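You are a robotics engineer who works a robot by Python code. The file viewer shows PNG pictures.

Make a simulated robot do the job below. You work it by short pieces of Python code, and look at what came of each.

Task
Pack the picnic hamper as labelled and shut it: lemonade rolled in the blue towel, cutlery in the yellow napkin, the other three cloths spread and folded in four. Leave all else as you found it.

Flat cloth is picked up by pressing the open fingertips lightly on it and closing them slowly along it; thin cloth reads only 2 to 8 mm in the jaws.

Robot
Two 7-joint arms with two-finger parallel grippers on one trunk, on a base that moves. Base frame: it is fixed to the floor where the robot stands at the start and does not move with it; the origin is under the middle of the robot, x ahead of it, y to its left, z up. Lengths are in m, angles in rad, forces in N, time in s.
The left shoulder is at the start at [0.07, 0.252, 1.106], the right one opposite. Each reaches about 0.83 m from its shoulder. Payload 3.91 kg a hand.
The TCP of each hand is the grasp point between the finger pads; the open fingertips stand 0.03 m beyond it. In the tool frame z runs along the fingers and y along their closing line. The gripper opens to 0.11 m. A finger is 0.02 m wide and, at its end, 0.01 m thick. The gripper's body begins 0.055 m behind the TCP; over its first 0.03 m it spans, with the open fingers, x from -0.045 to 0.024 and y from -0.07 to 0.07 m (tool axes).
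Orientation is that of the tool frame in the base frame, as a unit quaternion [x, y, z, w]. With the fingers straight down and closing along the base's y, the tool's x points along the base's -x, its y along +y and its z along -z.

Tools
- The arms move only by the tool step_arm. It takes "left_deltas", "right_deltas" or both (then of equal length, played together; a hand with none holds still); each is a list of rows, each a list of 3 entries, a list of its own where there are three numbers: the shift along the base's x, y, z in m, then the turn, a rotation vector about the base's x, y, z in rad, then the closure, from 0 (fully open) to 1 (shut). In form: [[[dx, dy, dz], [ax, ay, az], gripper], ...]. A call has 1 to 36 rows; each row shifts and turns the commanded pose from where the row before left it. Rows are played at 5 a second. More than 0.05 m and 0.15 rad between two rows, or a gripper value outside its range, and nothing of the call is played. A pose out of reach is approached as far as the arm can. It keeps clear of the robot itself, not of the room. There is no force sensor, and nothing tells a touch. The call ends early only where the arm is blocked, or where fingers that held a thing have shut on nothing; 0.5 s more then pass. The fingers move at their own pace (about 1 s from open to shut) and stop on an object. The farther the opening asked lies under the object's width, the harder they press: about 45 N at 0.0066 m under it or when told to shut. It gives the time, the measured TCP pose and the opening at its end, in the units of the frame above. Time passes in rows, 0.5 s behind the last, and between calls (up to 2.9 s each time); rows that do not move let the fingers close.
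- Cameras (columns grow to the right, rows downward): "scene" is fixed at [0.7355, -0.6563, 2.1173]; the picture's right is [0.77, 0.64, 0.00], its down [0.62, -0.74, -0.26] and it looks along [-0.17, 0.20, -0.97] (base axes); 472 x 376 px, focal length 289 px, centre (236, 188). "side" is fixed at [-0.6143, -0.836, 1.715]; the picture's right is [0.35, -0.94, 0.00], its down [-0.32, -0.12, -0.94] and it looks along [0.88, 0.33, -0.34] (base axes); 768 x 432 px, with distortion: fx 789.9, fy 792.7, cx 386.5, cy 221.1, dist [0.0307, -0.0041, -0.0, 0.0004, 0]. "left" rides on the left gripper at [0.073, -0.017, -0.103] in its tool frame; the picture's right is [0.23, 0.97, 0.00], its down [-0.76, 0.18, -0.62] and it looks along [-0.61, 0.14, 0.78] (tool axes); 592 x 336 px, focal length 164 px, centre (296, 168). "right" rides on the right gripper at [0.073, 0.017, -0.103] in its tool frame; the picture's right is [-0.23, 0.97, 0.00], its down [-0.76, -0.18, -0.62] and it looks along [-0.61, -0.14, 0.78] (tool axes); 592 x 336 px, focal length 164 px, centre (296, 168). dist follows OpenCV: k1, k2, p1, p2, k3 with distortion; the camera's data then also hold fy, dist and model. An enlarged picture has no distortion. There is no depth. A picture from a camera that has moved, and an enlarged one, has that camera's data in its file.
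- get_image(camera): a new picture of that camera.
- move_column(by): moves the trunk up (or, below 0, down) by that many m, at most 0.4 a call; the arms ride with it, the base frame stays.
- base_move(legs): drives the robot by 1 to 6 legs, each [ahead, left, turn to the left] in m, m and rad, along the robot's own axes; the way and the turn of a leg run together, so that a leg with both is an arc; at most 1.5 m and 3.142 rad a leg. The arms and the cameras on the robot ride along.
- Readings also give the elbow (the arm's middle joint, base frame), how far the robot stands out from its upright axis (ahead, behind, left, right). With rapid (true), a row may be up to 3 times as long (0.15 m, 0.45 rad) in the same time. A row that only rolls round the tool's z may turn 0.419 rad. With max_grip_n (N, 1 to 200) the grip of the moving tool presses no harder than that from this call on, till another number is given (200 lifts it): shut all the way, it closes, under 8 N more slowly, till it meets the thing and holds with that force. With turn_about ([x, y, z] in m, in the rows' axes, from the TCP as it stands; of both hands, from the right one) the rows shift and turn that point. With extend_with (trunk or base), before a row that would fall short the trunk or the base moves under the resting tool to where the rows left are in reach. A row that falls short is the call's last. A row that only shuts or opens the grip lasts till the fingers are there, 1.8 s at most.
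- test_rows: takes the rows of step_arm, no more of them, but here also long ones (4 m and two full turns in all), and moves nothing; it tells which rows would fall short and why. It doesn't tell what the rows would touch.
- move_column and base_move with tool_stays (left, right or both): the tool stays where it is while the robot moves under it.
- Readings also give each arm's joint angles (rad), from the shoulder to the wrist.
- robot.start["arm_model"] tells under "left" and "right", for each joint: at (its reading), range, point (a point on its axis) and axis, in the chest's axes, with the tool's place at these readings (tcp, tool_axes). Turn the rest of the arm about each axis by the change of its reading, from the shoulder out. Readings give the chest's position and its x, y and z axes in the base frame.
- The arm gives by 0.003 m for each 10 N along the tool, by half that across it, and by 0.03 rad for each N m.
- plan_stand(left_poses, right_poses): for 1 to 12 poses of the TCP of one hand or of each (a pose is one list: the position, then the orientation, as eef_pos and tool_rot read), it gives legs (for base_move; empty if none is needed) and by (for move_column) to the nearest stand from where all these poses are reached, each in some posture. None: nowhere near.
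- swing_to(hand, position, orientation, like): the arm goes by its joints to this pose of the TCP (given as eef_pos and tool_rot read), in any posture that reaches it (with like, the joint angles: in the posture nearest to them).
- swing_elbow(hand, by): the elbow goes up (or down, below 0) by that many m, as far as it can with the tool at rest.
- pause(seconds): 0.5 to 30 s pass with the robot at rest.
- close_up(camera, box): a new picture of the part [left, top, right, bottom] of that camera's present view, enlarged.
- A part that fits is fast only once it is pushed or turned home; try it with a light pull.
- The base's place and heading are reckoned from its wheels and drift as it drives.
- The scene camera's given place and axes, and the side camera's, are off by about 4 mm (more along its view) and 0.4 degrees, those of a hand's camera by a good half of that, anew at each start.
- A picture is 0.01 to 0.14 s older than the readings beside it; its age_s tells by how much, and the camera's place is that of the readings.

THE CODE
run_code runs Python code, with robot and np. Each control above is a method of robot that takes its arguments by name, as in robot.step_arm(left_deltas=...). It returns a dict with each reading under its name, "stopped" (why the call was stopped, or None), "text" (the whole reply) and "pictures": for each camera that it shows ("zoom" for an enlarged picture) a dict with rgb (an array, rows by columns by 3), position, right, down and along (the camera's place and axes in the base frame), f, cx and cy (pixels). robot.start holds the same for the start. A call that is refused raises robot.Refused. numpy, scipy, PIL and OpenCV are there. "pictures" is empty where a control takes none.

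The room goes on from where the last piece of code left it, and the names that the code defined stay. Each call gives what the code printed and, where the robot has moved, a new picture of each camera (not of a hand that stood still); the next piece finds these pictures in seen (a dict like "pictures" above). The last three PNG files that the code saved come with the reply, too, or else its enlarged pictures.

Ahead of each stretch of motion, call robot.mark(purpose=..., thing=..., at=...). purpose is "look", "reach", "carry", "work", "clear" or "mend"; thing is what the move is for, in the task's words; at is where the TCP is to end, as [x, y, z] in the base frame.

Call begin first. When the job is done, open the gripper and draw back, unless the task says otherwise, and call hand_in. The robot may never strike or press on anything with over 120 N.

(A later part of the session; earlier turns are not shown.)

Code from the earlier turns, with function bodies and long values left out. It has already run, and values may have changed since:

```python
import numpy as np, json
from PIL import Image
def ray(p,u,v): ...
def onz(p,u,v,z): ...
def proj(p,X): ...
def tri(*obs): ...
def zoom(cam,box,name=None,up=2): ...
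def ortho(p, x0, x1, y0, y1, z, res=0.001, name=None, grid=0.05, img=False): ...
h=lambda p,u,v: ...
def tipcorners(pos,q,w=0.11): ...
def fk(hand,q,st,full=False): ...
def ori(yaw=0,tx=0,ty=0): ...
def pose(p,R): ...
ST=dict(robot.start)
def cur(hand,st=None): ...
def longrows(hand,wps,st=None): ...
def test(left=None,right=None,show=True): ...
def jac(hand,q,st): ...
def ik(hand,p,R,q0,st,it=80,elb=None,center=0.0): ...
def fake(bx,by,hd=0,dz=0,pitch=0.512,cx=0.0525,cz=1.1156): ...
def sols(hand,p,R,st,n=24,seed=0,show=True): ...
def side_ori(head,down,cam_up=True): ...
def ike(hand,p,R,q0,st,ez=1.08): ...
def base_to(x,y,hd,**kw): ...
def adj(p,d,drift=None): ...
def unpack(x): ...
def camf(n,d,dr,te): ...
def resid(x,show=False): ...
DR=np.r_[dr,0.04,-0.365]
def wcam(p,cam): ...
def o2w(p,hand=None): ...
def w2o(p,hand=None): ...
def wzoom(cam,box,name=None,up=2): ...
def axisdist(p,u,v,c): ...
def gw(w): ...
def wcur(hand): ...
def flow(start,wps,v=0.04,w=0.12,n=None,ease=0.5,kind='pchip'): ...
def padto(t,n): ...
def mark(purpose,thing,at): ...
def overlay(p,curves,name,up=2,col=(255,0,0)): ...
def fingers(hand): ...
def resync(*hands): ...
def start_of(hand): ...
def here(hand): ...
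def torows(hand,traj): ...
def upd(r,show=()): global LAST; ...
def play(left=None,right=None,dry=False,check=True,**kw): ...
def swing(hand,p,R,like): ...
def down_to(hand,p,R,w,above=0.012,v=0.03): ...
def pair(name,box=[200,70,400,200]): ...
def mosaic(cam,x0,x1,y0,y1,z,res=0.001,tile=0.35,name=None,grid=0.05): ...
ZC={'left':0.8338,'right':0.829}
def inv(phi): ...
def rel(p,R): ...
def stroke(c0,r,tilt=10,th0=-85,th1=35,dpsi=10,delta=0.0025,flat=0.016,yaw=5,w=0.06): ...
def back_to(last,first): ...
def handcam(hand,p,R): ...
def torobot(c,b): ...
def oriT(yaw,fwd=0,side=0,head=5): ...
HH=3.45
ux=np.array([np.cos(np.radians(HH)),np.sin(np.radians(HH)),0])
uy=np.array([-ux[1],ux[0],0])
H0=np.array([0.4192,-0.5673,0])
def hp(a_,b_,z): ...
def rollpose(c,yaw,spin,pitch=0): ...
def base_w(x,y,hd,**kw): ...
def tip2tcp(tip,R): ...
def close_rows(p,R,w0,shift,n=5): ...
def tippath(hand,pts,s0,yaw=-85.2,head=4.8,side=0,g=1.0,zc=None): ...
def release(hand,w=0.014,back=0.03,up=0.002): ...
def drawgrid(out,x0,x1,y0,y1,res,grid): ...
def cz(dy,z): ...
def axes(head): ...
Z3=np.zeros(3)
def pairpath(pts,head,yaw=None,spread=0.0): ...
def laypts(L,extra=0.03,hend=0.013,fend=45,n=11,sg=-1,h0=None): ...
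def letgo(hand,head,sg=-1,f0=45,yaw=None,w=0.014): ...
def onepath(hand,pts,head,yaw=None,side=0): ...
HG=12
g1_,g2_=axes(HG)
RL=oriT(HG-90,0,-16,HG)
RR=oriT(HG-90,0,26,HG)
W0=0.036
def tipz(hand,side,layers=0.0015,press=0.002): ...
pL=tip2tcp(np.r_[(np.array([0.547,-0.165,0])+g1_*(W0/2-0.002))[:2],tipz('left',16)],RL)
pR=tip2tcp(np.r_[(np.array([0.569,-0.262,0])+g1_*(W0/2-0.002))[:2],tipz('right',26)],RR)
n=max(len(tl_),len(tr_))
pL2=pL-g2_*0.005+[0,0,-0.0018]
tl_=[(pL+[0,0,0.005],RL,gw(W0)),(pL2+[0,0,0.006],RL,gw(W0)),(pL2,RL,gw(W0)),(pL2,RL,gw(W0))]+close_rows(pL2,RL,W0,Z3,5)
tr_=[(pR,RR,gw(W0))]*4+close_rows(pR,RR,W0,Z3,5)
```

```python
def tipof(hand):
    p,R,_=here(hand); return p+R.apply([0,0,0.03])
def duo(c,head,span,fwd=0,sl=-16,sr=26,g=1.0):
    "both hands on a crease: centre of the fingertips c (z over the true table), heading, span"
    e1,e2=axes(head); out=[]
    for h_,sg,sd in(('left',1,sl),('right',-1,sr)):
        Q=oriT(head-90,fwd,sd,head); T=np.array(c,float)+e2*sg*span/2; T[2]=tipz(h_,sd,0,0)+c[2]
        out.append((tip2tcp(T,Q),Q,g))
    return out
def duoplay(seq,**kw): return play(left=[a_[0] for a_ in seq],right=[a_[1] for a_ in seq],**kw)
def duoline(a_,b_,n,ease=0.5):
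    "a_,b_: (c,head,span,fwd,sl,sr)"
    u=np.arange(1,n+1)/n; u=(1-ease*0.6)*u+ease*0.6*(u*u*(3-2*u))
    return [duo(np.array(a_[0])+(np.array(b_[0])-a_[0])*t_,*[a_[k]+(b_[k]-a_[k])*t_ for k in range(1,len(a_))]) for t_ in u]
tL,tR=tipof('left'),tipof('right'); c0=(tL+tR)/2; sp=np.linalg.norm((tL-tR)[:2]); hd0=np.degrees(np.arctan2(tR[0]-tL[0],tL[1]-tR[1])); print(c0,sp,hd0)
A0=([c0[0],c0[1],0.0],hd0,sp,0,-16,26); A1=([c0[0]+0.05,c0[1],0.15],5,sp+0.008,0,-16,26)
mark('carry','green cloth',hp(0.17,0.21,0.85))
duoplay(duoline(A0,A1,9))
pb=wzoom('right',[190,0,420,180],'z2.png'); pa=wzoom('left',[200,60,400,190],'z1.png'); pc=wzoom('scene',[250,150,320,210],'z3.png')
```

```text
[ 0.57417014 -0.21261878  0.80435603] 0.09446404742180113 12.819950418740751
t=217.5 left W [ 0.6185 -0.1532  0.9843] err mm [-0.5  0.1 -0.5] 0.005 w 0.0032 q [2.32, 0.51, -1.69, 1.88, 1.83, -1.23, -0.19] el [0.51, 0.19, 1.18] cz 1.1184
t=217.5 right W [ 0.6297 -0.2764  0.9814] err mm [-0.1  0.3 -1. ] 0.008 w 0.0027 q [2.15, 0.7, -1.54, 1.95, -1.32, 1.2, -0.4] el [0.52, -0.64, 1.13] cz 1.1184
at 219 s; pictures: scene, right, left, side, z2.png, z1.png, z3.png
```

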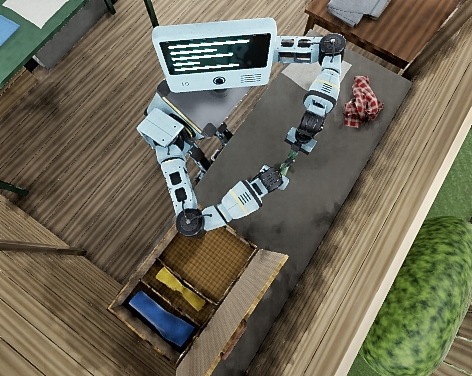

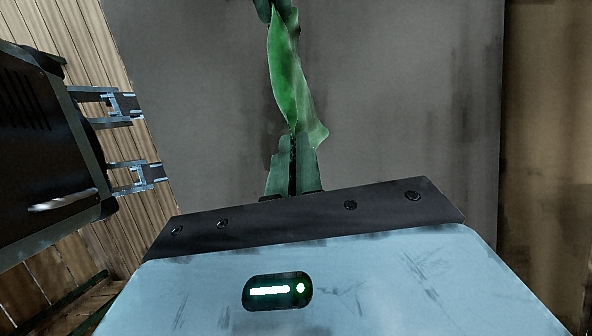

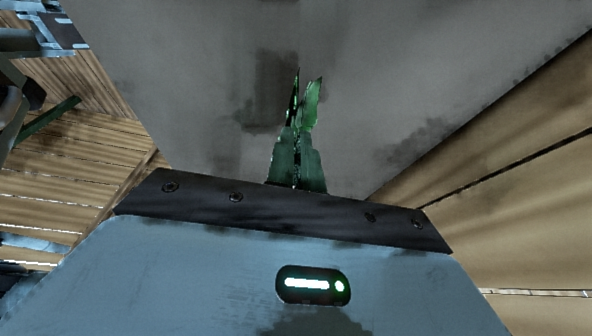

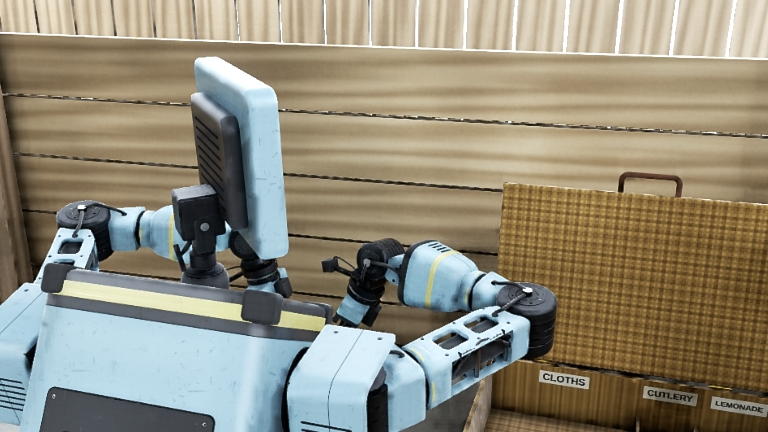

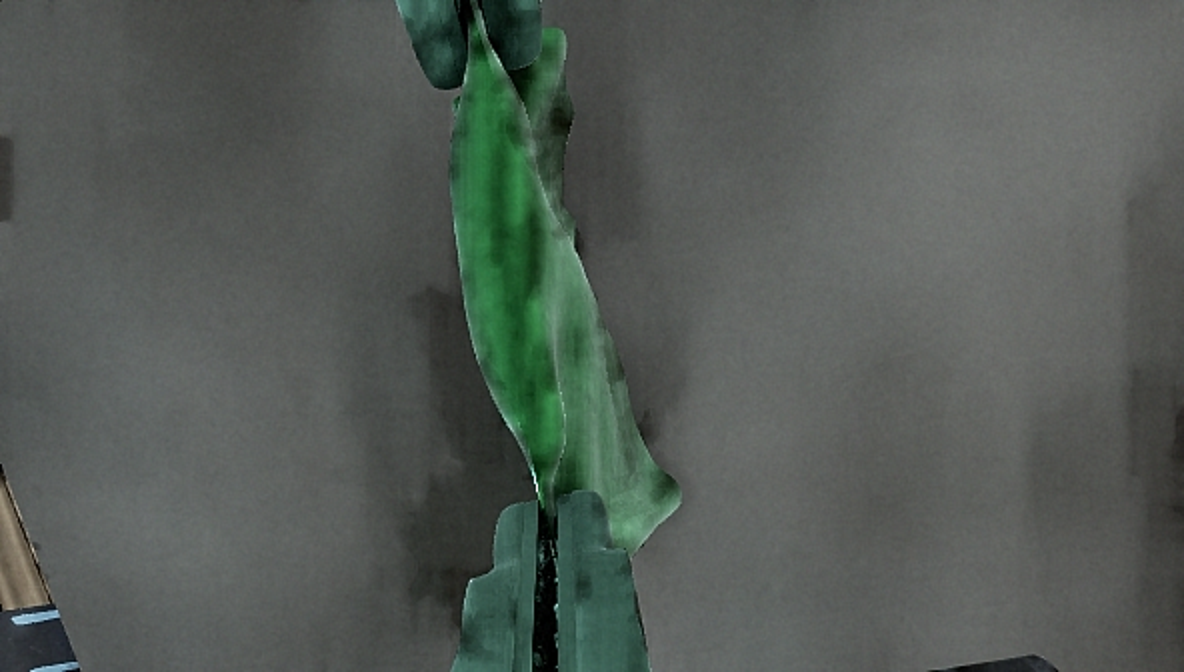

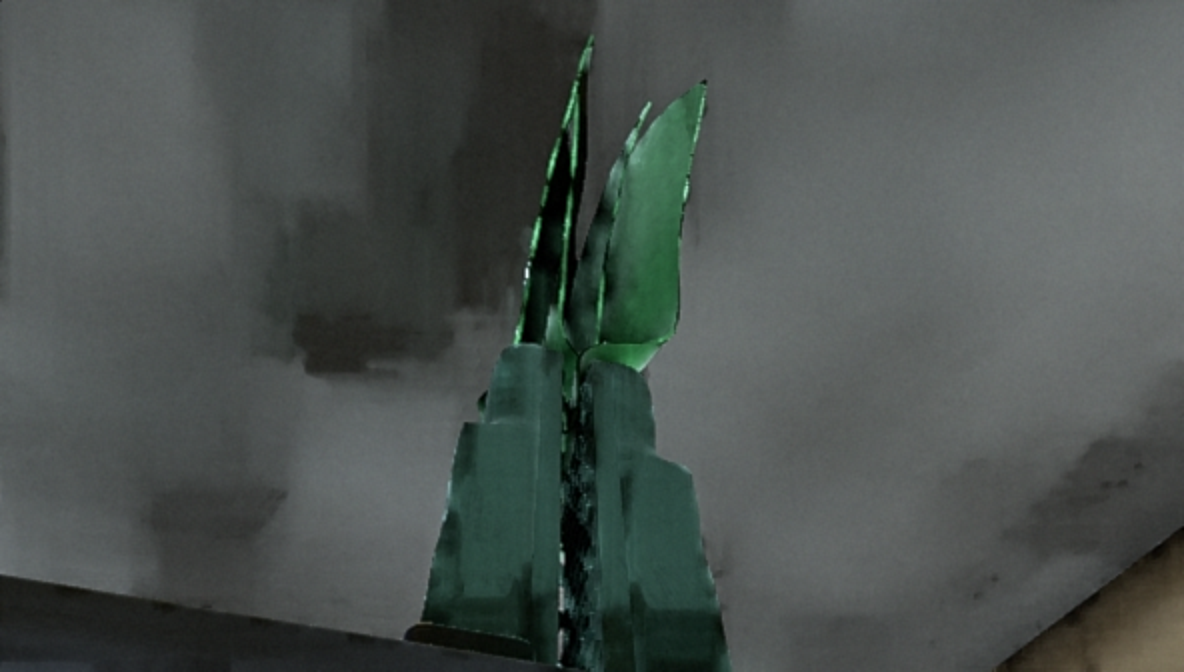

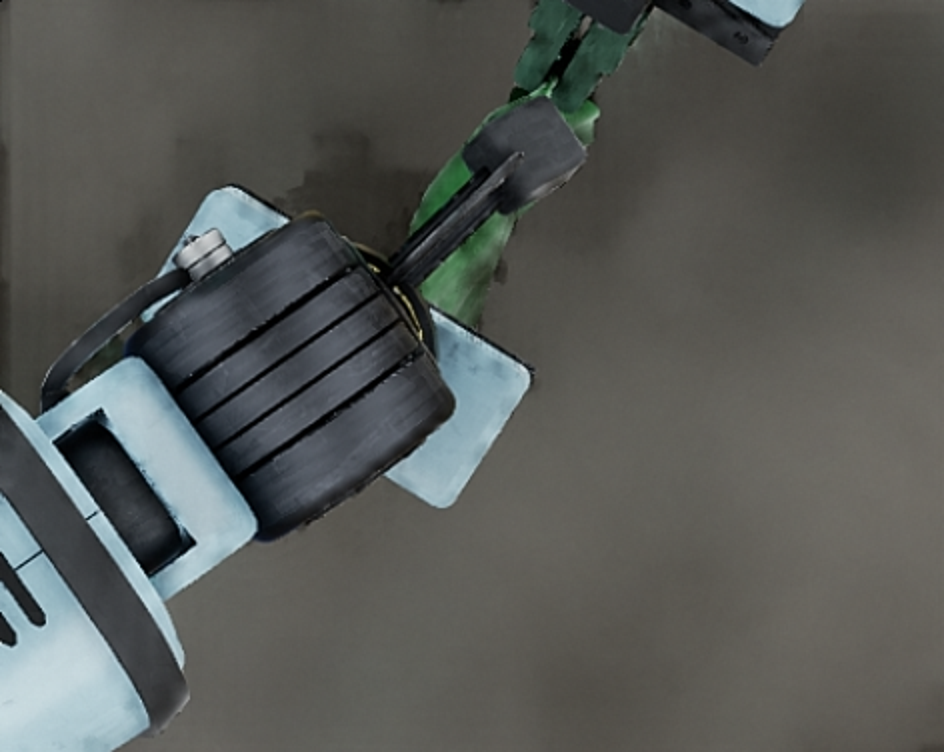

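```python
SPAN=sp+0.008
A2=([0.65,-0.26,0.285],3.5,SPAN,8,-16,26)
duoplay(duoline(A1,A2,6))
base_w(0.09,-0.62,0.05)
print(tipof('left'),tipof('right'),ST['right_elbow'])
Ml=mosaic('left',0.38,0.85,-1.0,-0.5,0.927,res=0.0007,name='z1.png',tile=0.25,grid=0.01)
Mr=mosaic('right',0.38,0.85,-1.12,-0.52,0.927,res=0.0007,name='z2.png',tile=0.3,grid=0.01)
Ms=mosaic('scene',0.38,0.85,-1.12,-0.52,0.927,res=0.0007,name='z3.png',grid=0.01)
```

```text
t=220.6 left W [ 0.6422 -0.201   1.1196] err mm [-0.1 -0.1  0.1] 0.006 w 0.0032 q [2.52, 0.34, -1.55, 1.64, 1.93, -1.4, -0.24] el [0.5, 0.14, 1.25] cz 1.1177
t=220.6 right W [ 0.65   -0.3245  1.1165] err mm [-0.2 -0.  -0.7] 0.010 w 0.0027 q [2.36, 0.78, -1.39, 1.87, -1.18, 1.4, -0.47] el [0.5, -0.66, 1.18] cz 1.1177
base [0.0941, -0.6001, 0.048] out [0.54, 0.3, 0.4, 0.54] chest [0.1487, -0.5991, 1.1178] t 225.1
[ 0.58382122 -0.59922828  1.09081605] [ 0.58971942 -0.7005524   1.08986134] [0.4331, -1.053, 1.184]
at 226 s; pictures: scene, right, left, side, z1.png, z2.png, z3.png
```

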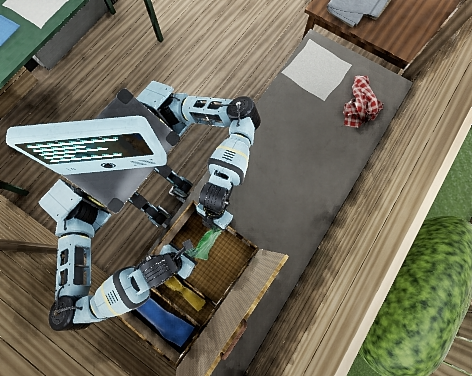

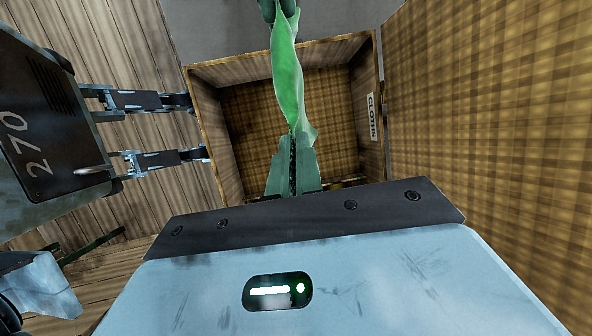

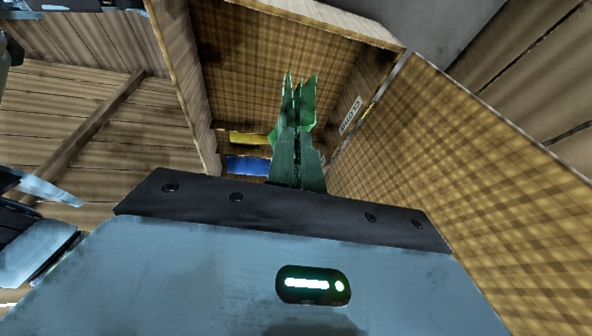

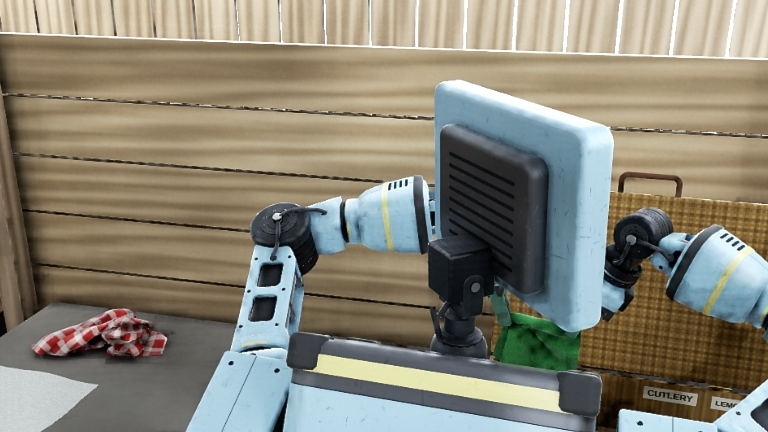

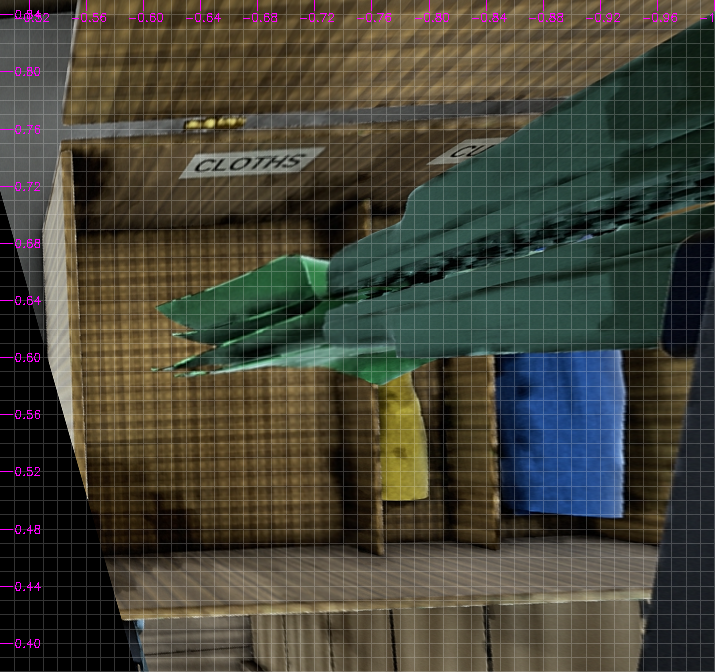

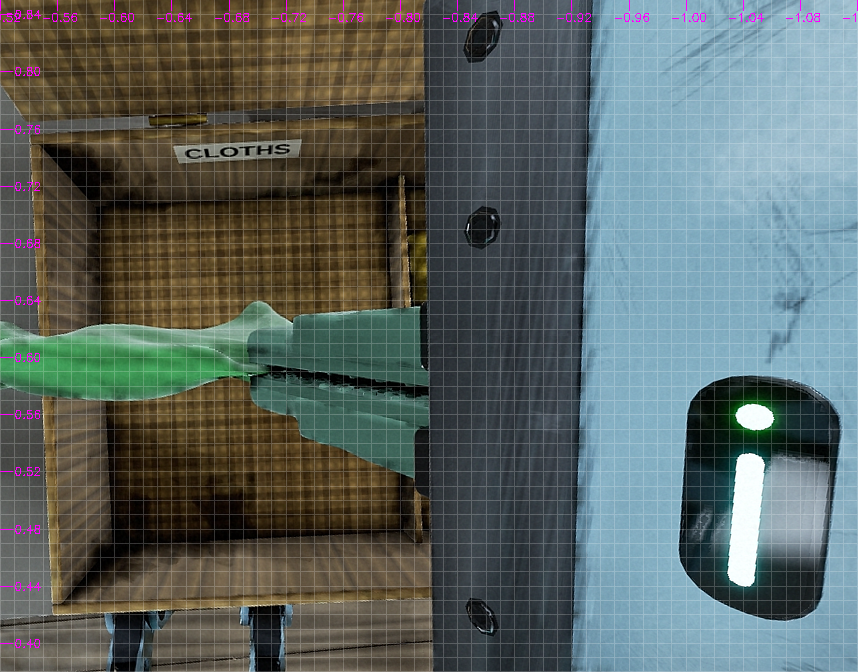

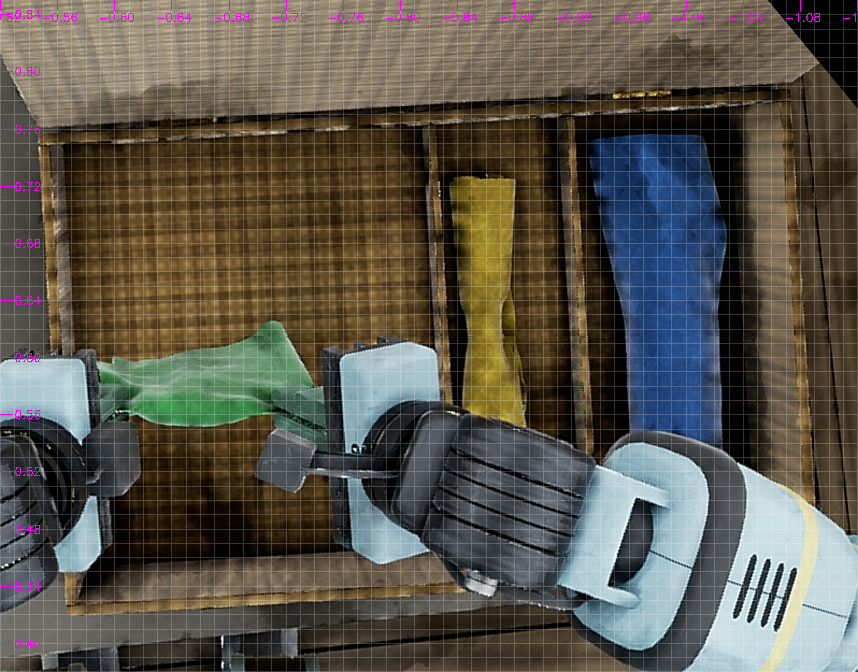

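```python
DR[0]+=0.002; DR[1]-=0.005
def boxpts(x0,x1,y0,y1,z0,z1,n=3):
    return np.array([[a_,b_,c_] for a_ in np.linspace(x0,x1,n) for b_ in np.linspace(y0,y1,n+2) for c_ in np.linspace(z0,z1,n)])
def grippts(hand,w):
    cy=-0.017 if hand=='left' else 0.017
    P=[boxpts(-0.01,0.01,w/2,w/2+0.013,-0.055,0.0,2),boxpts(-0.01,0.01,-w/2-0.013,-w/2,-0.055,0.0,2),boxpts(-0.045,0.024,-0.066,0.066,-0.115,-0.055),boxpts(-0.07,-0.04,-0.02,0.02,-0.125,-0.08),boxpts(0.058,0.098,cy-0.022,cy+0.022,-0.128,-0.088)]
    P=np.vstack(P); r_=np.zeros(len(P))
    return np.vstack([P,[[0,0,-0.135],[0,0,-0.19]]]),np.r_[r_,0.045,0.068]
HB=[(0,0.008,0,0.531,0.80,0.928,'front'),(0.324,0.332,0,0.531,0.80,0.928,'back'),(0,0.332,0,0.008,0.8,0.928,'left'),(0,0.332,0.523,0.531,0.8,0.928,'right'),(0,0.332,0.285,0.293,0.8,0.848,'div1'),(0,0.332,0.39,0.398,0.8,0.848,'div2'),(0.02,0.31,0.42,0.50,0.8,0.872,'roll')]
LID_OPEN=True
def hdist(P,r_):
    Q=np.stack([(P-H0)@ux,-(P-H0)@uy,P[:,2]],1); best=(9,'')
    for a0,a1,b0,b1,z0,z1,n in HB:
        d_=np.linalg.norm(np.maximum(np.maximum([a0,b0,z0]-Q,Q-[a1,b1,z1]),0),axis=1)-r_
        if d_.min()<best[0]: best=(round(float(d_.min()),3),n)
    if LID_OPEN:
        sl,cl_=np.sin(0.2),np.cos(0.2); U=np.stack([(Q[:,0]-0.336)*cl_-(Q[:,2]-0.932)*sl,Q[:,1],(Q[:,0]-0.336)*sl+(Q[:,2]-0.932)*cl_],1)
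        d_=np.linalg.norm(np.maximum(np.maximum([0,0,0]-U,U-[0.012,0.531,0.335]),0),axis=1)-r_
        if d_.min()<best[0]: best=(round(float(d_.min()),3),'lid')
    return best
def clear(hand,traj):
    out=[]
    for p,R,g in traj:
        P,r_=grippts(hand,0.11*(1-g)); out.append(hdist(p+R.apply(P),r_))
    i=int(np.argmin([o[0] for o in out])); return out[i],i
FL=0.008
def hc(a_,b_,h_): 
    p=hp(a_,b_,0); return [p[0],p[1],FL+h_]
tL,tR=tipof('left'),tipof('right'); c0=(tL+tR)/2
B0=([c0[0],c0[1],0.285],2.8,SPAN,8,-16,26); B1=(hc(0.25,0.205,0.215),HH,SPAN,20,-16,26); B2=(hc(0.295,0.21,0.138),HH,SPAN,22,-16,26); B3=(hc(0.165,0.21,0.016),HH,SPAN,25,-16,26); B4=(hc(0.155,0.21,0.011),HH,SPAN,25,-16,26)
seq=duoline(B0,B1,5,0.2)+duoline(B1,B2,4,0.6); seq2=duoline(B2,B3,11,0)+duoline(B3,B4,1)
print(clear('left',[a_[0] for a_ in seq+seq2]),clear('right',[a_[1] for a_ in seq+seq2]))
duoplay(seq+seq2,dry=True)
```

```text
((0.013, 'left'), 19) ((0.002, 'div1'), 19)
21 rows: every row is in reach
at 226 s; pictures: scene, side
```

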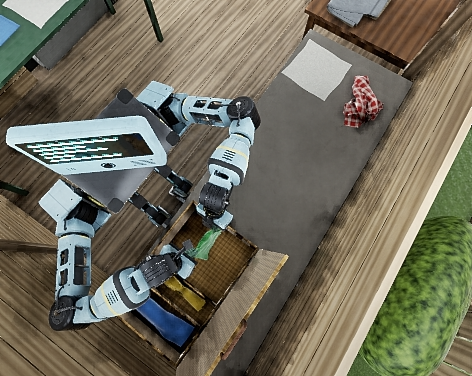

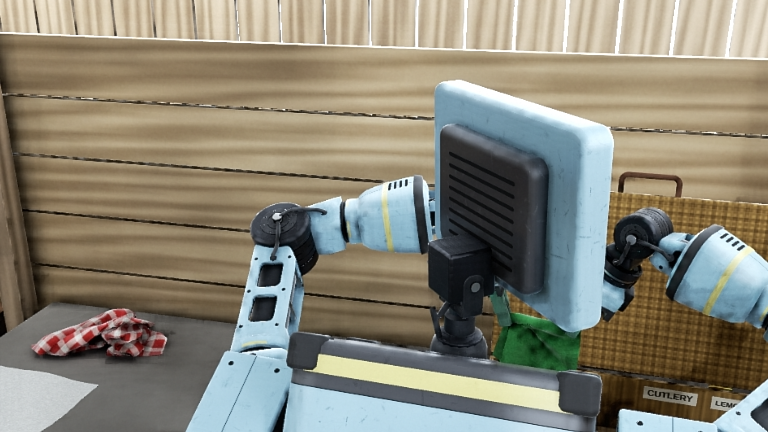

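```python
import inspect
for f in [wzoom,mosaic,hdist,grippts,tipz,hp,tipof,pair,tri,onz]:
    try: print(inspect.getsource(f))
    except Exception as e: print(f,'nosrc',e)
print(SPAN,HH,FL, tipof('left'),tipof('right'))
try: print(B0,B1,B2,B3,B4)
except Exception as e: print(e)
print(ST)
```

```text
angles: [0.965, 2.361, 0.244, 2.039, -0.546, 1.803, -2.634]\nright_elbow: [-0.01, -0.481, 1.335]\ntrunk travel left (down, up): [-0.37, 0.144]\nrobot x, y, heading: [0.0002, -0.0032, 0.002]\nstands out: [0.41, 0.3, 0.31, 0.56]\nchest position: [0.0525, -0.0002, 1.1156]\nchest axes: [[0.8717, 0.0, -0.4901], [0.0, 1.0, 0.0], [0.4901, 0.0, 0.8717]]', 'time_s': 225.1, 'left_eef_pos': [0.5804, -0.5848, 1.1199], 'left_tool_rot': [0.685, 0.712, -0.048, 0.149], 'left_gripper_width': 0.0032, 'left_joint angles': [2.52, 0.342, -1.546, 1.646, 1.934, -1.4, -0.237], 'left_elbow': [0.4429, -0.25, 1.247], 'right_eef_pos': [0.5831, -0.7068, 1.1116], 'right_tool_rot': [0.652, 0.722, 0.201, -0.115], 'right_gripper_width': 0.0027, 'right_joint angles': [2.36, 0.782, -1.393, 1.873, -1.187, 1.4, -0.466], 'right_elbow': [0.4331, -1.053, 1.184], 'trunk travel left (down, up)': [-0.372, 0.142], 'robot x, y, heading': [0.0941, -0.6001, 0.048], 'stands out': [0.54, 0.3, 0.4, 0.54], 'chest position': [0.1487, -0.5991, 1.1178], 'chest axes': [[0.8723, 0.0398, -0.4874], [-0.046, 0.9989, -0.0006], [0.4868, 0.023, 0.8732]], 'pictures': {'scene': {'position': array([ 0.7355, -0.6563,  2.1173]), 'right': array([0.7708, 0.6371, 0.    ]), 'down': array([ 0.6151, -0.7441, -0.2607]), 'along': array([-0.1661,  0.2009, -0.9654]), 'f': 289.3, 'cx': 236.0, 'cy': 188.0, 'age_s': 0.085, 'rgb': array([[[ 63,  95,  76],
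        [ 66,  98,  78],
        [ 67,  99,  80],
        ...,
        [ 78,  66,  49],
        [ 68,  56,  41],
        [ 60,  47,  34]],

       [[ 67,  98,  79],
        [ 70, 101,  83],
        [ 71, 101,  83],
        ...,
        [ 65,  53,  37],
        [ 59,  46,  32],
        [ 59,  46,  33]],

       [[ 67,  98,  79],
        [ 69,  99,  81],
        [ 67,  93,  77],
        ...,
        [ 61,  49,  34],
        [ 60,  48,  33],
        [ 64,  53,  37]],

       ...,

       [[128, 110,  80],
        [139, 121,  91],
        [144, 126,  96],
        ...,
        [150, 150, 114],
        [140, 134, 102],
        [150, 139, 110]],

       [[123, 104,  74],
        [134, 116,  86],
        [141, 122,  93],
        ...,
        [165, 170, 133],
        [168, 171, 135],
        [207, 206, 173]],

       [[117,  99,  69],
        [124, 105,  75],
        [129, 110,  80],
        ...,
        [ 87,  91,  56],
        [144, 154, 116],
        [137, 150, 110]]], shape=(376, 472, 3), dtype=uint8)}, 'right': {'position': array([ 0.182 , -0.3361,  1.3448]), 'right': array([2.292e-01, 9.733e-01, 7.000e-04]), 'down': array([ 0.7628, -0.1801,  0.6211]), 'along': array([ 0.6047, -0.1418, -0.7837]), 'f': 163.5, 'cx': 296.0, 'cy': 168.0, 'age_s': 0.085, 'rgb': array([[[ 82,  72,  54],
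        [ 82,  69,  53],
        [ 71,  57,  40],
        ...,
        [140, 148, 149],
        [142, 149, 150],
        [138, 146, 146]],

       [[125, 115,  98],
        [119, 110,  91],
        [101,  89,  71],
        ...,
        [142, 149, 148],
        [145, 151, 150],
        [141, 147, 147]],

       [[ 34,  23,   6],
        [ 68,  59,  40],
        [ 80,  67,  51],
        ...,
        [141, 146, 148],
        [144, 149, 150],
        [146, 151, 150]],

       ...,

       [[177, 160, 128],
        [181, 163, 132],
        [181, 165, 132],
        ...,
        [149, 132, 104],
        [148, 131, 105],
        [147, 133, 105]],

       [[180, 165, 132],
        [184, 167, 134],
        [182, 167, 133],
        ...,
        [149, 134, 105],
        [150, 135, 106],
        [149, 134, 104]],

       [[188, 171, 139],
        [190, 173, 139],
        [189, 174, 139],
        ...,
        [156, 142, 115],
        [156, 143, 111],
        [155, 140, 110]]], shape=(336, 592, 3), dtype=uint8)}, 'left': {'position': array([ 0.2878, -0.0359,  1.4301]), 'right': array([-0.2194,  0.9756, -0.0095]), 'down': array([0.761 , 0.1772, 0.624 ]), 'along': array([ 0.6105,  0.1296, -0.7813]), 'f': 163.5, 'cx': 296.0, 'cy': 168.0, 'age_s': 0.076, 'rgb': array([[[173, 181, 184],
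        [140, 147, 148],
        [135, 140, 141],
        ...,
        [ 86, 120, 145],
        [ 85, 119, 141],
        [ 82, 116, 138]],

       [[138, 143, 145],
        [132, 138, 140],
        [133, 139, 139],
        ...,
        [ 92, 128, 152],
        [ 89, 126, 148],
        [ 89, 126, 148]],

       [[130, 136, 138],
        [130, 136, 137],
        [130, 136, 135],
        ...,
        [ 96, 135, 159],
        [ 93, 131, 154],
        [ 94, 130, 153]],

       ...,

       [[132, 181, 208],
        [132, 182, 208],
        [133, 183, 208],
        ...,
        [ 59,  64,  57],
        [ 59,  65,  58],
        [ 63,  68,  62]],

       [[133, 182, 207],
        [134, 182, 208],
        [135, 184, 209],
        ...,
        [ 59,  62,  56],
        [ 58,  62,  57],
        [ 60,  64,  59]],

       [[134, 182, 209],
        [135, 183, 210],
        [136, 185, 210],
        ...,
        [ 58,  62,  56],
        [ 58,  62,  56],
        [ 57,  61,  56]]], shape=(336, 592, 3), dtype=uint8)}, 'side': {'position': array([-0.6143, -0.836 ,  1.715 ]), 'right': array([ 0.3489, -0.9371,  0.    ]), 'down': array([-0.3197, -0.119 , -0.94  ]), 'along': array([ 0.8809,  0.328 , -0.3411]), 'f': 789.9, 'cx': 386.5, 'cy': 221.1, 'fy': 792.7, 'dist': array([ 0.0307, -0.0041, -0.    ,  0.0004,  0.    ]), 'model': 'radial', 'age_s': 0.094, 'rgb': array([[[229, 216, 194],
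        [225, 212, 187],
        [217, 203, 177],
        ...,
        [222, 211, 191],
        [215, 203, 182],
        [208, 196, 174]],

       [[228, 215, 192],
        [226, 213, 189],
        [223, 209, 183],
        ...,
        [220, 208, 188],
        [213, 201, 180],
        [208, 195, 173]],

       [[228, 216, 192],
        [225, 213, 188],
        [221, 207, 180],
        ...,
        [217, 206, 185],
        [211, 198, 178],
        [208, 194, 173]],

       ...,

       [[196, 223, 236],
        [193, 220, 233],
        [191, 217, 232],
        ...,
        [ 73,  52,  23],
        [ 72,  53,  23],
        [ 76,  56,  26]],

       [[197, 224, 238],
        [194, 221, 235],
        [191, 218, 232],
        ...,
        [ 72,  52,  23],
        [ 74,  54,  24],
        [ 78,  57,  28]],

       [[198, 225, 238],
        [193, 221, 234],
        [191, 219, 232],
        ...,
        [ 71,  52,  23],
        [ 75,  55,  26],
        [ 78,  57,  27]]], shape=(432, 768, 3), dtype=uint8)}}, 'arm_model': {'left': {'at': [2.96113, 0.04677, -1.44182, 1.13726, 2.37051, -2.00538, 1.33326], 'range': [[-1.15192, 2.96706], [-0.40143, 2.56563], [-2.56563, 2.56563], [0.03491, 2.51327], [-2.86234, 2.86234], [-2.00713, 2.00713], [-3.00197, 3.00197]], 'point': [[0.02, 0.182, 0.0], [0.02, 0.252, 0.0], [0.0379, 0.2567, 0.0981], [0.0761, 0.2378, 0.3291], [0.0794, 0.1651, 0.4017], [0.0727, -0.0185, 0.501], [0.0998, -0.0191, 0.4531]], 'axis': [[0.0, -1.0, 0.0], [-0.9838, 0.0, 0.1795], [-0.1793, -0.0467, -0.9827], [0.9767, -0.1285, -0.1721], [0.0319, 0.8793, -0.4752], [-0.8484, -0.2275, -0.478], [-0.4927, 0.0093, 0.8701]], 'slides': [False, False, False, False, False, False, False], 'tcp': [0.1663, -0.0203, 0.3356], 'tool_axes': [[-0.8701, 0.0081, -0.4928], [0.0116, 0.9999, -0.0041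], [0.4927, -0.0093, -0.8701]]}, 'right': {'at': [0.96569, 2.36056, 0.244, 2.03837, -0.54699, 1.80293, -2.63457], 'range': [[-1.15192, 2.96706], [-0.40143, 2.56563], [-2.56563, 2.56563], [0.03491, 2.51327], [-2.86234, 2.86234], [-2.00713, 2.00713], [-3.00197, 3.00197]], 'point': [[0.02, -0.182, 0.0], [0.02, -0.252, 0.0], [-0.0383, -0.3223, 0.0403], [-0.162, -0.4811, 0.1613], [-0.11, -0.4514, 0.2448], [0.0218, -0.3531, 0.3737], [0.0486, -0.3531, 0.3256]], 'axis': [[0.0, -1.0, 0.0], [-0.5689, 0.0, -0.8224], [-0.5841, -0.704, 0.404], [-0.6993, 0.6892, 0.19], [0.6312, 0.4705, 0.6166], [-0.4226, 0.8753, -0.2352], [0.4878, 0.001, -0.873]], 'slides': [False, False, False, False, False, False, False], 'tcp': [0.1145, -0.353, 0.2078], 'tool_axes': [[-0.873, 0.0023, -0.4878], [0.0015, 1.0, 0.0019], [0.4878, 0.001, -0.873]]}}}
at 226 s; pictures: none, as the robot has not moved
```

```python
print(SPAN,HH,FL, tipof('left'),tipof('right'))
try: print(B0,B1,B2,B3,B4)
except Exception as e: print(e)
```

```text
0.10246404742180112 3.45 0.008 [ 0.58582122 -0.60422828  1.09081605] [ 0.59171942 -0.7055524   1.08986134]
([np.float64(0.5887703174133374), np.float64(-0.6548903395437806), 0.285], 2.8, np.float64(0.10246404742180112), 8, -16, 26) ([np.float64(0.6810833066048281), np.float64(-0.7568841072498473), 0.223], 3.45, np.float64(0.10246404742180112), 20, -16, 26) ([np.float64(0.7263026401986266), np.float64(-0.7591670591400017), 0.14600000000000002], 3.45, np.float64(0.10246404742180112), 22, -16, 26) ([np.float64(0.5965382400755427), np.float64(-0.7669901314710098), 0.024], 3.45, np.float64(0.10246404742180112), 25, -16, 26) ([np.float64(0.5865563631429977), np.float64(-0.7675919062657027), 0.019], 3.45, np.float64(0.10246404742180112), 25, -16, 26)
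at 226 s; pictures: none, as the robot has not moved
```

```python
s_=wzoom('scene',[130,110,330,290],'s1.png',up=1)
s2_=wzoom('side',[300,170,600,400],'s2.png',up=1)
a_=robot.get_image(camera='left')['pictures']['left']['rgb']; b_=robot.get_image(camera='right')['pictures']['right']['rgb']
Image.fromarray(np.vstack([a_,b_])).resize((1184,1344)).save('s3.png')
print(HB)
```

```text
[(0, 0.008, 0, 0.531, 0.8, 0.928, 'front'), (0.324, 0.332, 0, 0.531, 0.8, 0.928, 'back'), (0, 0.332, 0, 0.008, 0.8, 0.928, 'left'), (0, 0.332, 0.523, 0.531, 0.8, 0.928, 'right'), (0, 0.332, 0.285, 0.293, 0.8, 0.848, 'div1'), (0, 0.332, 0.39, 0.398, 0.8, 0.848, 'div2'), (0.02, 0.31, 0.42, 0.5, 0.8, 0.872, 'roll')]
at 226 s; pictures: s1.png, s2.png, s3.png
```

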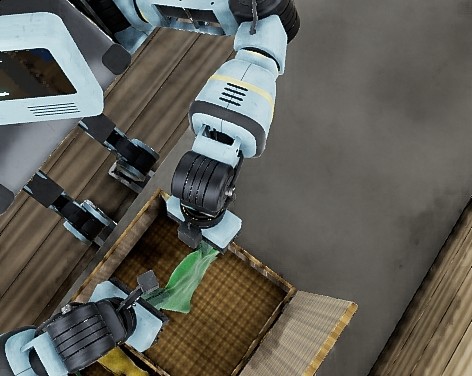

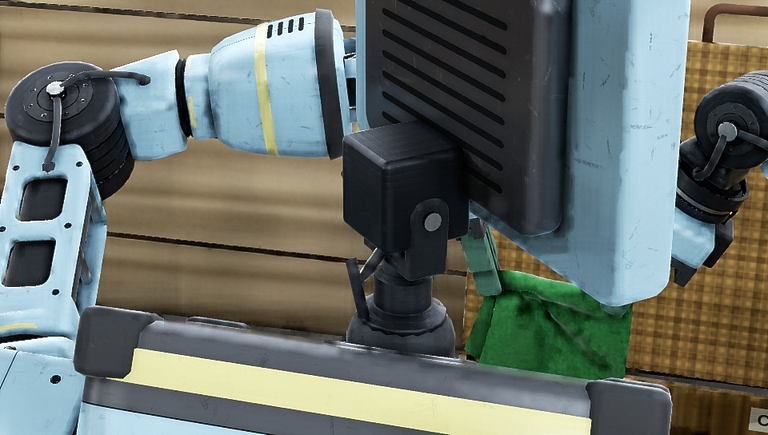

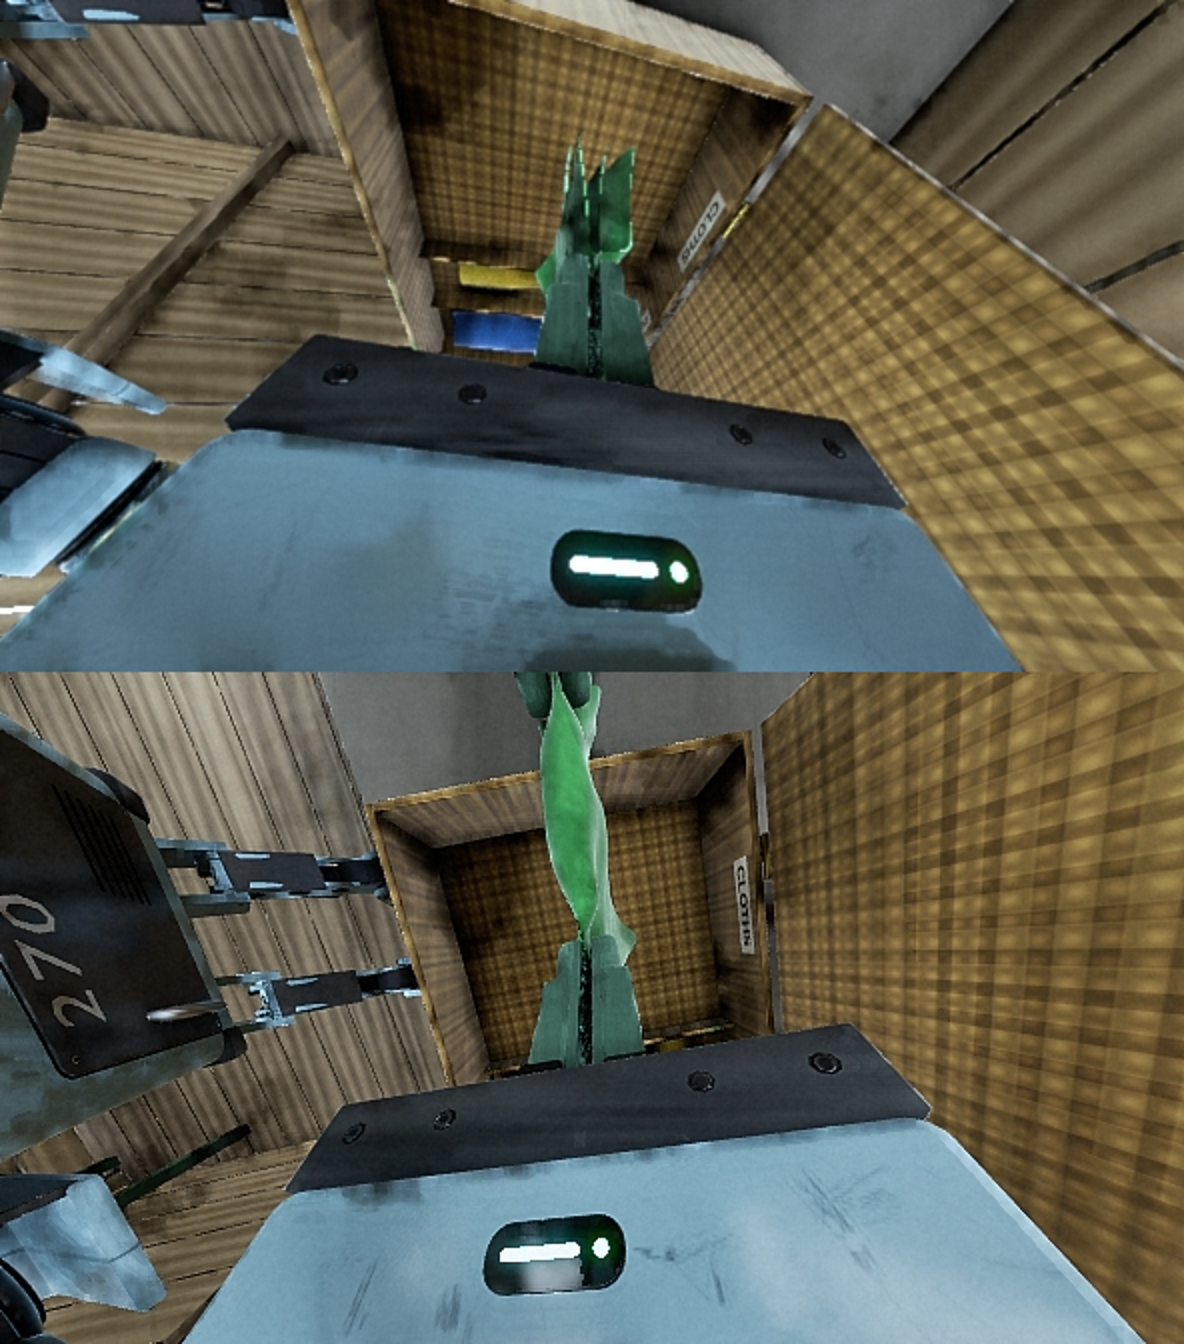

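```python
res=[]
for b_ in (0.195,0.2,0.205,0.21,0.215):
  for h_e in (0.014,0.02,0.026):
    for fw in (10,15,20,25):
      for sl,sr in ((-16,26),(-16,22),(-14,24),(-18,20),(-12,26)):
        s=duo(hc(0.16,b_,h_e),HH,SPAN,fw,sl,sr)
        cl=clear('left',[s[0]])[0]; cr=clear('right',[s[1]])[0]
        res.append((min(cl[0],cr[0]),b_,h_e,fw,sl,sr,cl,cr))
res.sort(key=lambda r:-r[0])
for r in res[:25]: print(r)
print()
for r in [r for r in res if r[2]==0.014][:8]: print(r)
print()
for r in [r for r in res if r[2]==0.02 and r[4:6]==(-16,26)][:8]: print(r)
```

```text
(0.017, 0.2, 0.026, 10, -14, 24, (0.017, 'left'), (0.017, 'div1'))
(0.016, 0.2, 0.026, 10, -12, 26, (0.02, 'left'), (0.016, 'div1'))
(0.015, 0.195, 0.02, 10, -12, 26, (0.015, 'left'), (0.018, 'div1'))
(0.015, 0.195, 0.026, 10, -12, 26, (0.015, 'left'), (0.02, 'div1'))
(0.015, 0.195, 0.026, 15, -12, 26, (0.015, 'left'), (0.019, 'div1'))
(0.015, 0.2, 0.026, 15, -14, 24, (0.015, 'left'), (0.016, 'div1'))
(0.015, 0.2, 0.026, 15, -12, 26, (0.02, 'left'), (0.015, 'div1'))
(0.015, 0.205, 0.026, 10, -16, 22, (0.016, 'left'), (0.015, 'div1'))
(0.014, 0.2, 0.02, 10, -14, 24, (0.014, 'left'), (0.014, 'div1'))
(0.014, 0.2, 0.026, 20, -12, 26, (0.017, 'left'), (0.014, 'div1'))
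(0.014, 0.205, 0.026, 10, -14, 24, (0.022, 'left'), (0.014, 'div1'))
(0.014, 0.205, 0.026, 15, -16, 22, (0.014, 'left'), (0.014, 'div1'))
(0.014, 0.21, 0.026, 10, -18, 20, (0.016, 'left'), (0.014, 'div1'))
(0.013, 0.195, 0.014, 10, -12, 26, (0.013, 'left'), (0.017, 'div1'))
(0.013, 0.195, 0.02, 15, -12, 26, (0.013, 'left'), (0.017, 'div1'))
(0.013, 0.195, 0.026, 20, -12, 26, (0.013, 'left'), (0.019, 'div1'))
(0.013, 0.2, 0.02, 10, -12, 26, (0.02, 'left'), (0.013, 'div1'))
(0.013, 0.2, 0.026, 10, -16, 26, (0.013, 'left'), (0.016, 'div1'))
(0.013, 0.2, 0.026, 10, -16, 22, (0.013, 'left'), (0.018, 'div1'))
(0.013, 0.2, 0.026, 25, -12, 26, (0.016, 'left'), (0.013, 'div1'))
(0.013, 0.205, 0.026, 10, -16, 26, (0.016, 'left'), (0.013, 'div1'))
(0.013, 0.205, 0.026, 10, -12, 26, (0.025, 'left'), (0.013, 'div1'))
(0.013, 0.205, 0.026, 15, -14, 24, (0.019, 'left'), (0.013, 'div1'))
(0.013, 0.21, 0.026, 10, -16, 22, (0.021, 'left'), (0.013, 'div1'))
(0.013, 0.215, 0.026, 10, -18, 20, (0.021, 'left'), (0.013, 'div1'))

(0.013, 0.195, 0.014, 10, -12, 26, (0.013, 'left'), (0.017, 'div1'))
(0.012, 0.2, 0.014, 10, -14, 24, (0.012, 'left'), (0.012, 'div1'))
(0.012, 0.2, 0.014, 10, -12, 26, (0.017, 'left'), (0.012, 'div1'))
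(0.012, 0.2, 0.014, 15, -14, 24, (0.012, 'left'), (0.012, 'div1'))
(0.012, 0.2, 0.014, 15, -12, 26, (0.016, 'left'), (0.012, 'div1'))
(0.012, 0.2, 0.014, 20, -12, 26, (0.016, 'left'), (0.012, 'div1'))
(0.012, 0.2, 0.014, 25, -12, 26, (0.013, 'left'), (0.012, 'div1'))
(0.011, 0.195, 0.014, 15, -12, 26, (0.011, 'left'), (0.017, 'div1'))

(0.009, 0.2, 0.02, 10, -16, 26, (0.009, 'left'), (0.013, 'div1'))
(0.009, 0.2, 0.02, 15, -16, 26, (0.009, 'left'), (0.012, 'div1'))
(0.009, 0.2, 0.02, 20, -16, 26, (0.009, 'left'), (0.012, 'div1'))
(0.009, 0.205, 0.02, 10, -16, 26, (0.014, 'left'), (0.009, 'div1'))
(0.008, 0.205, 0.02, 15, -16, 26, (0.014, 'left'), (0.008, 'div1'))
(0.007, 0.205, 0.02, 20, -16, 26, (0.013, 'left'), (0.007, 'div1'))
(0.007, 0.205, 0.02, 25, -16, 26, (0.008, 'left'), (0.007, 'div1'))
(0.006, 0.21, 0.02, 10, -16, 26, (0.019, 'left'), (0.006, 'div1'))
at 226 s; pictures: none, as the robot has not moved
```

```python
c0=(tipof('left')+tipof('right'))/2
B0=([c0[0],c0[1],0.285],2.8,SPAN,8,-16,26)
B1=(hc(0.25,0.2,0.215),HH,SPAN,20,-14,26); B2=(hc(0.295,0.2,0.140),HH,SPAN,22,-12.5,26)
B3=(hc(0.165,0.2,0.018),HH,SPAN,25,-12,26); B4=(hc(0.155,0.2,0.013),HH,SPAN,25,-12,26)
seq=duoline(B0,B1,5,0.2)+duoline(B1,B2,4,0.6); seq2=duoline(B2,B3,11,0)+duoline(B3,B4,1)
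for s in (seq,seq2):
    print(clear('left',[a[0] for a in s]),clear('right',[a[1] for a in s]))
print([ (clear('left',[a[0]])[0],clear('right',[a[1]])[0]) for a in seq+seq2])
print(np.round(seq[0][0][0]-here('left')[0],4),np.round(seq[0][1][0]-here('right')[0],4))
duoplay(seq+seq2,dry=True)
```

```text
((0.032, 'lid'), 8) ((0.021, 'lid'), 8)
((0.013, 'left'), 11) ((0.012, 'div1'), 10)
[((0.148, 'lid'), (0.143, 'lid')), ((0.132, 'lid'), (0.126, 'lid')), ((0.116, 'lid'), (0.109, 'lid')), ((0.101, 'lid'), (0.092, 'lid')), ((0.087, 'lid'), (0.077, 'lid')), ((0.075, 'lid'), (0.065, 'lid')), ((0.06, 'lid'), (0.049, 'lid')), ((0.044, 'lid'), (0.033, 'lid')), ((0.032, 'lid'), (0.021, 'lid')), ((0.042, 'lid'), (0.03, 'lid')), ((0.052, 'lid'), (0.04, 'lid')), ((0.062, 'lid'), (0.05, 'lid')), ((0.056, 'left'), (0.06, 'lid')), ((0.046, 'left'), (0.067, 'div1')), ((0.036, 'left'), (0.056, 'div1')), ((0.027, 'left'), (0.045, 'div1')), ((0.021, 'left'), (0.034, 'div1')), ((0.02, 'left'), (0.024, 'div1')), ((0.016, 'left'), (0.015, 'div1')), ((0.015, 'left'), (0.012, 'div1')), ((0.013, 'left'), (0.012, 'div1'))]
[ 0.0165 -0.0181 -0.0116] [ 0.0157 -0.019  -0.0113]
21 rows: every row is in reach
at 226 s; pictures: scene, side
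```

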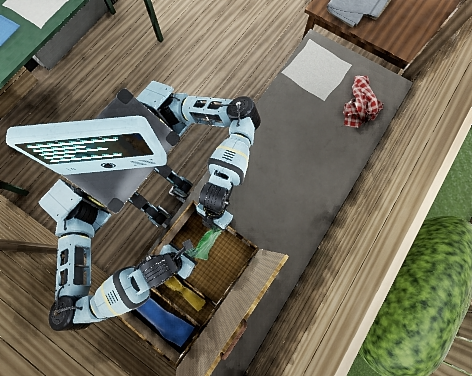

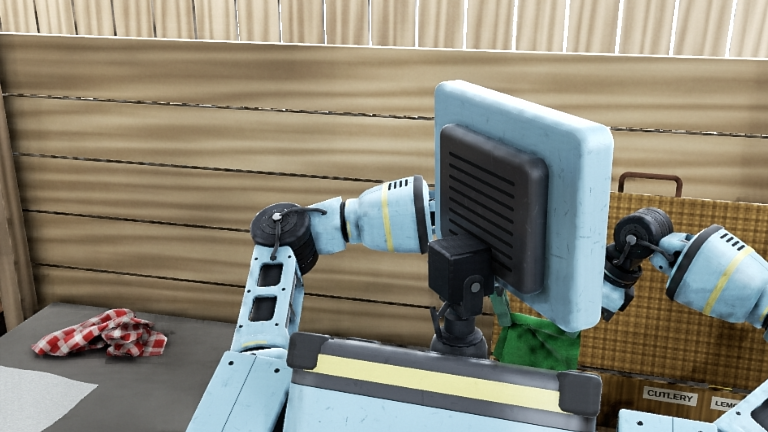

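```python
mark('carry','green cloth',seq2[-1][0][0])
duoplay(seq)
a_=robot.get_image(camera='left')['pictures']['left']['rgb']; b_=robot.get_image(camera='right')['pictures']['right']['rgb']
pair('p.png',[180,20,420,200])
```

```text
t=228.1 left W [ 0.7106 -0.6936  0.98  ] err mm [-0.7 -1.4 -0.6] 0.005 w 0.0032 q [2.31, -0.06, -1.78, 1.15, 1.59, -1.12, -0.35] el [0.48, -0.38, 1.18] cz 1.1166
t=228.1 right W [ 0.7194 -0.815   0.9781] err mm [-0.1 -1.  -0.4] 0.005 w 0.0027 q [2.07, 0.91, -1.48, 1.65, -1.45, 1.08, -0.96] el [0.42, -1.08, 1.11] cz 1.1166
at 229 s; pictures: scene, right, left, side, p.png
```

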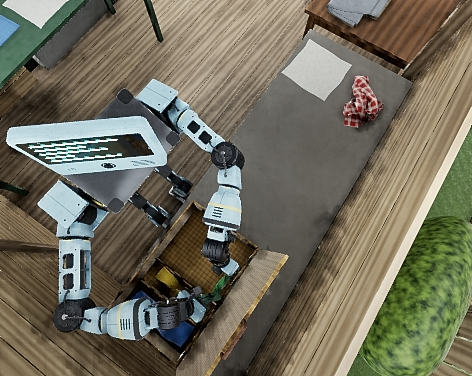

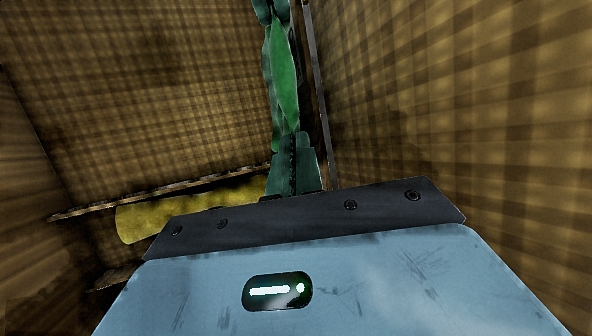

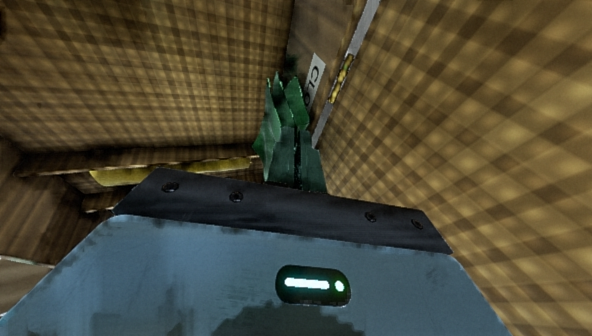

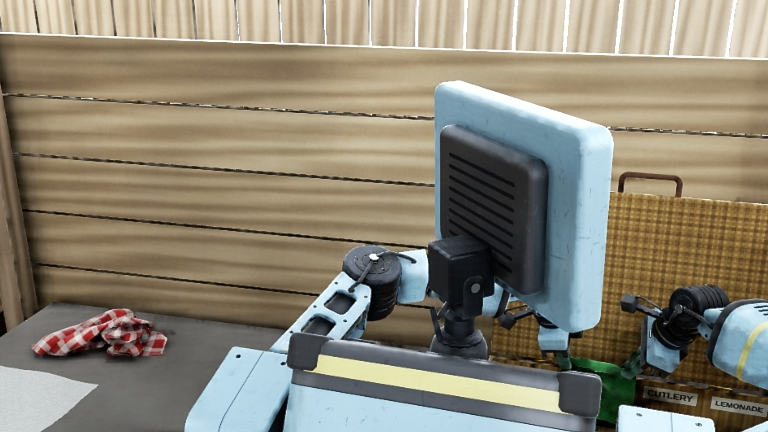

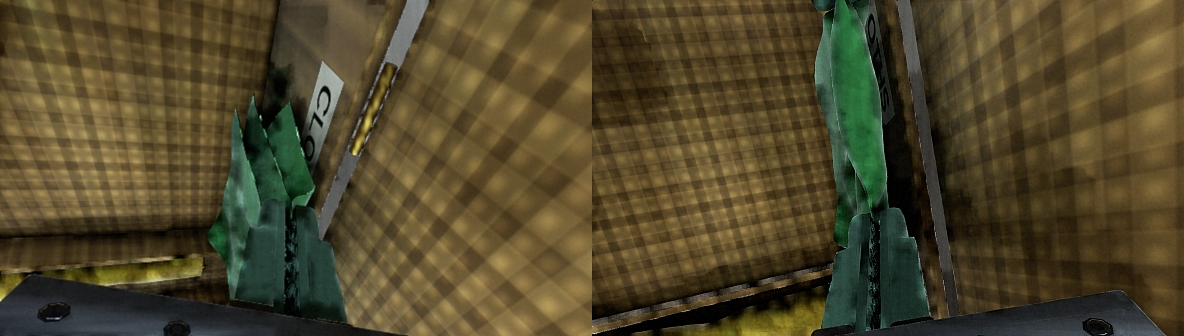

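```python
duoplay(seq2[:8])
pair('p.png',[180,20,460,220])
```

```text
t=231.3 left W [ 0.6163 -0.6993  0.8917] err mm [ 0.5 -1.2  0.2] 0.007 w 0.0032 q [2.27, -0.01, -1.92, 1.59, 1.3, -1.03, 0.14] el [0.48, -0.36, 1.16] cz 1.1178
t=231.3 right W [ 0.624  -0.8207  0.8888] err mm [-0.2 -0.9 -0.5] 0.003 w 0.0027 q [1.88, 1.13, -1.55, 2.05, -1.75, 0.86, -0.74] el [0.36, -1.13, 1.07] cz 1.1178
at 231 s; pictures: scene, right, left, side, p.png
```

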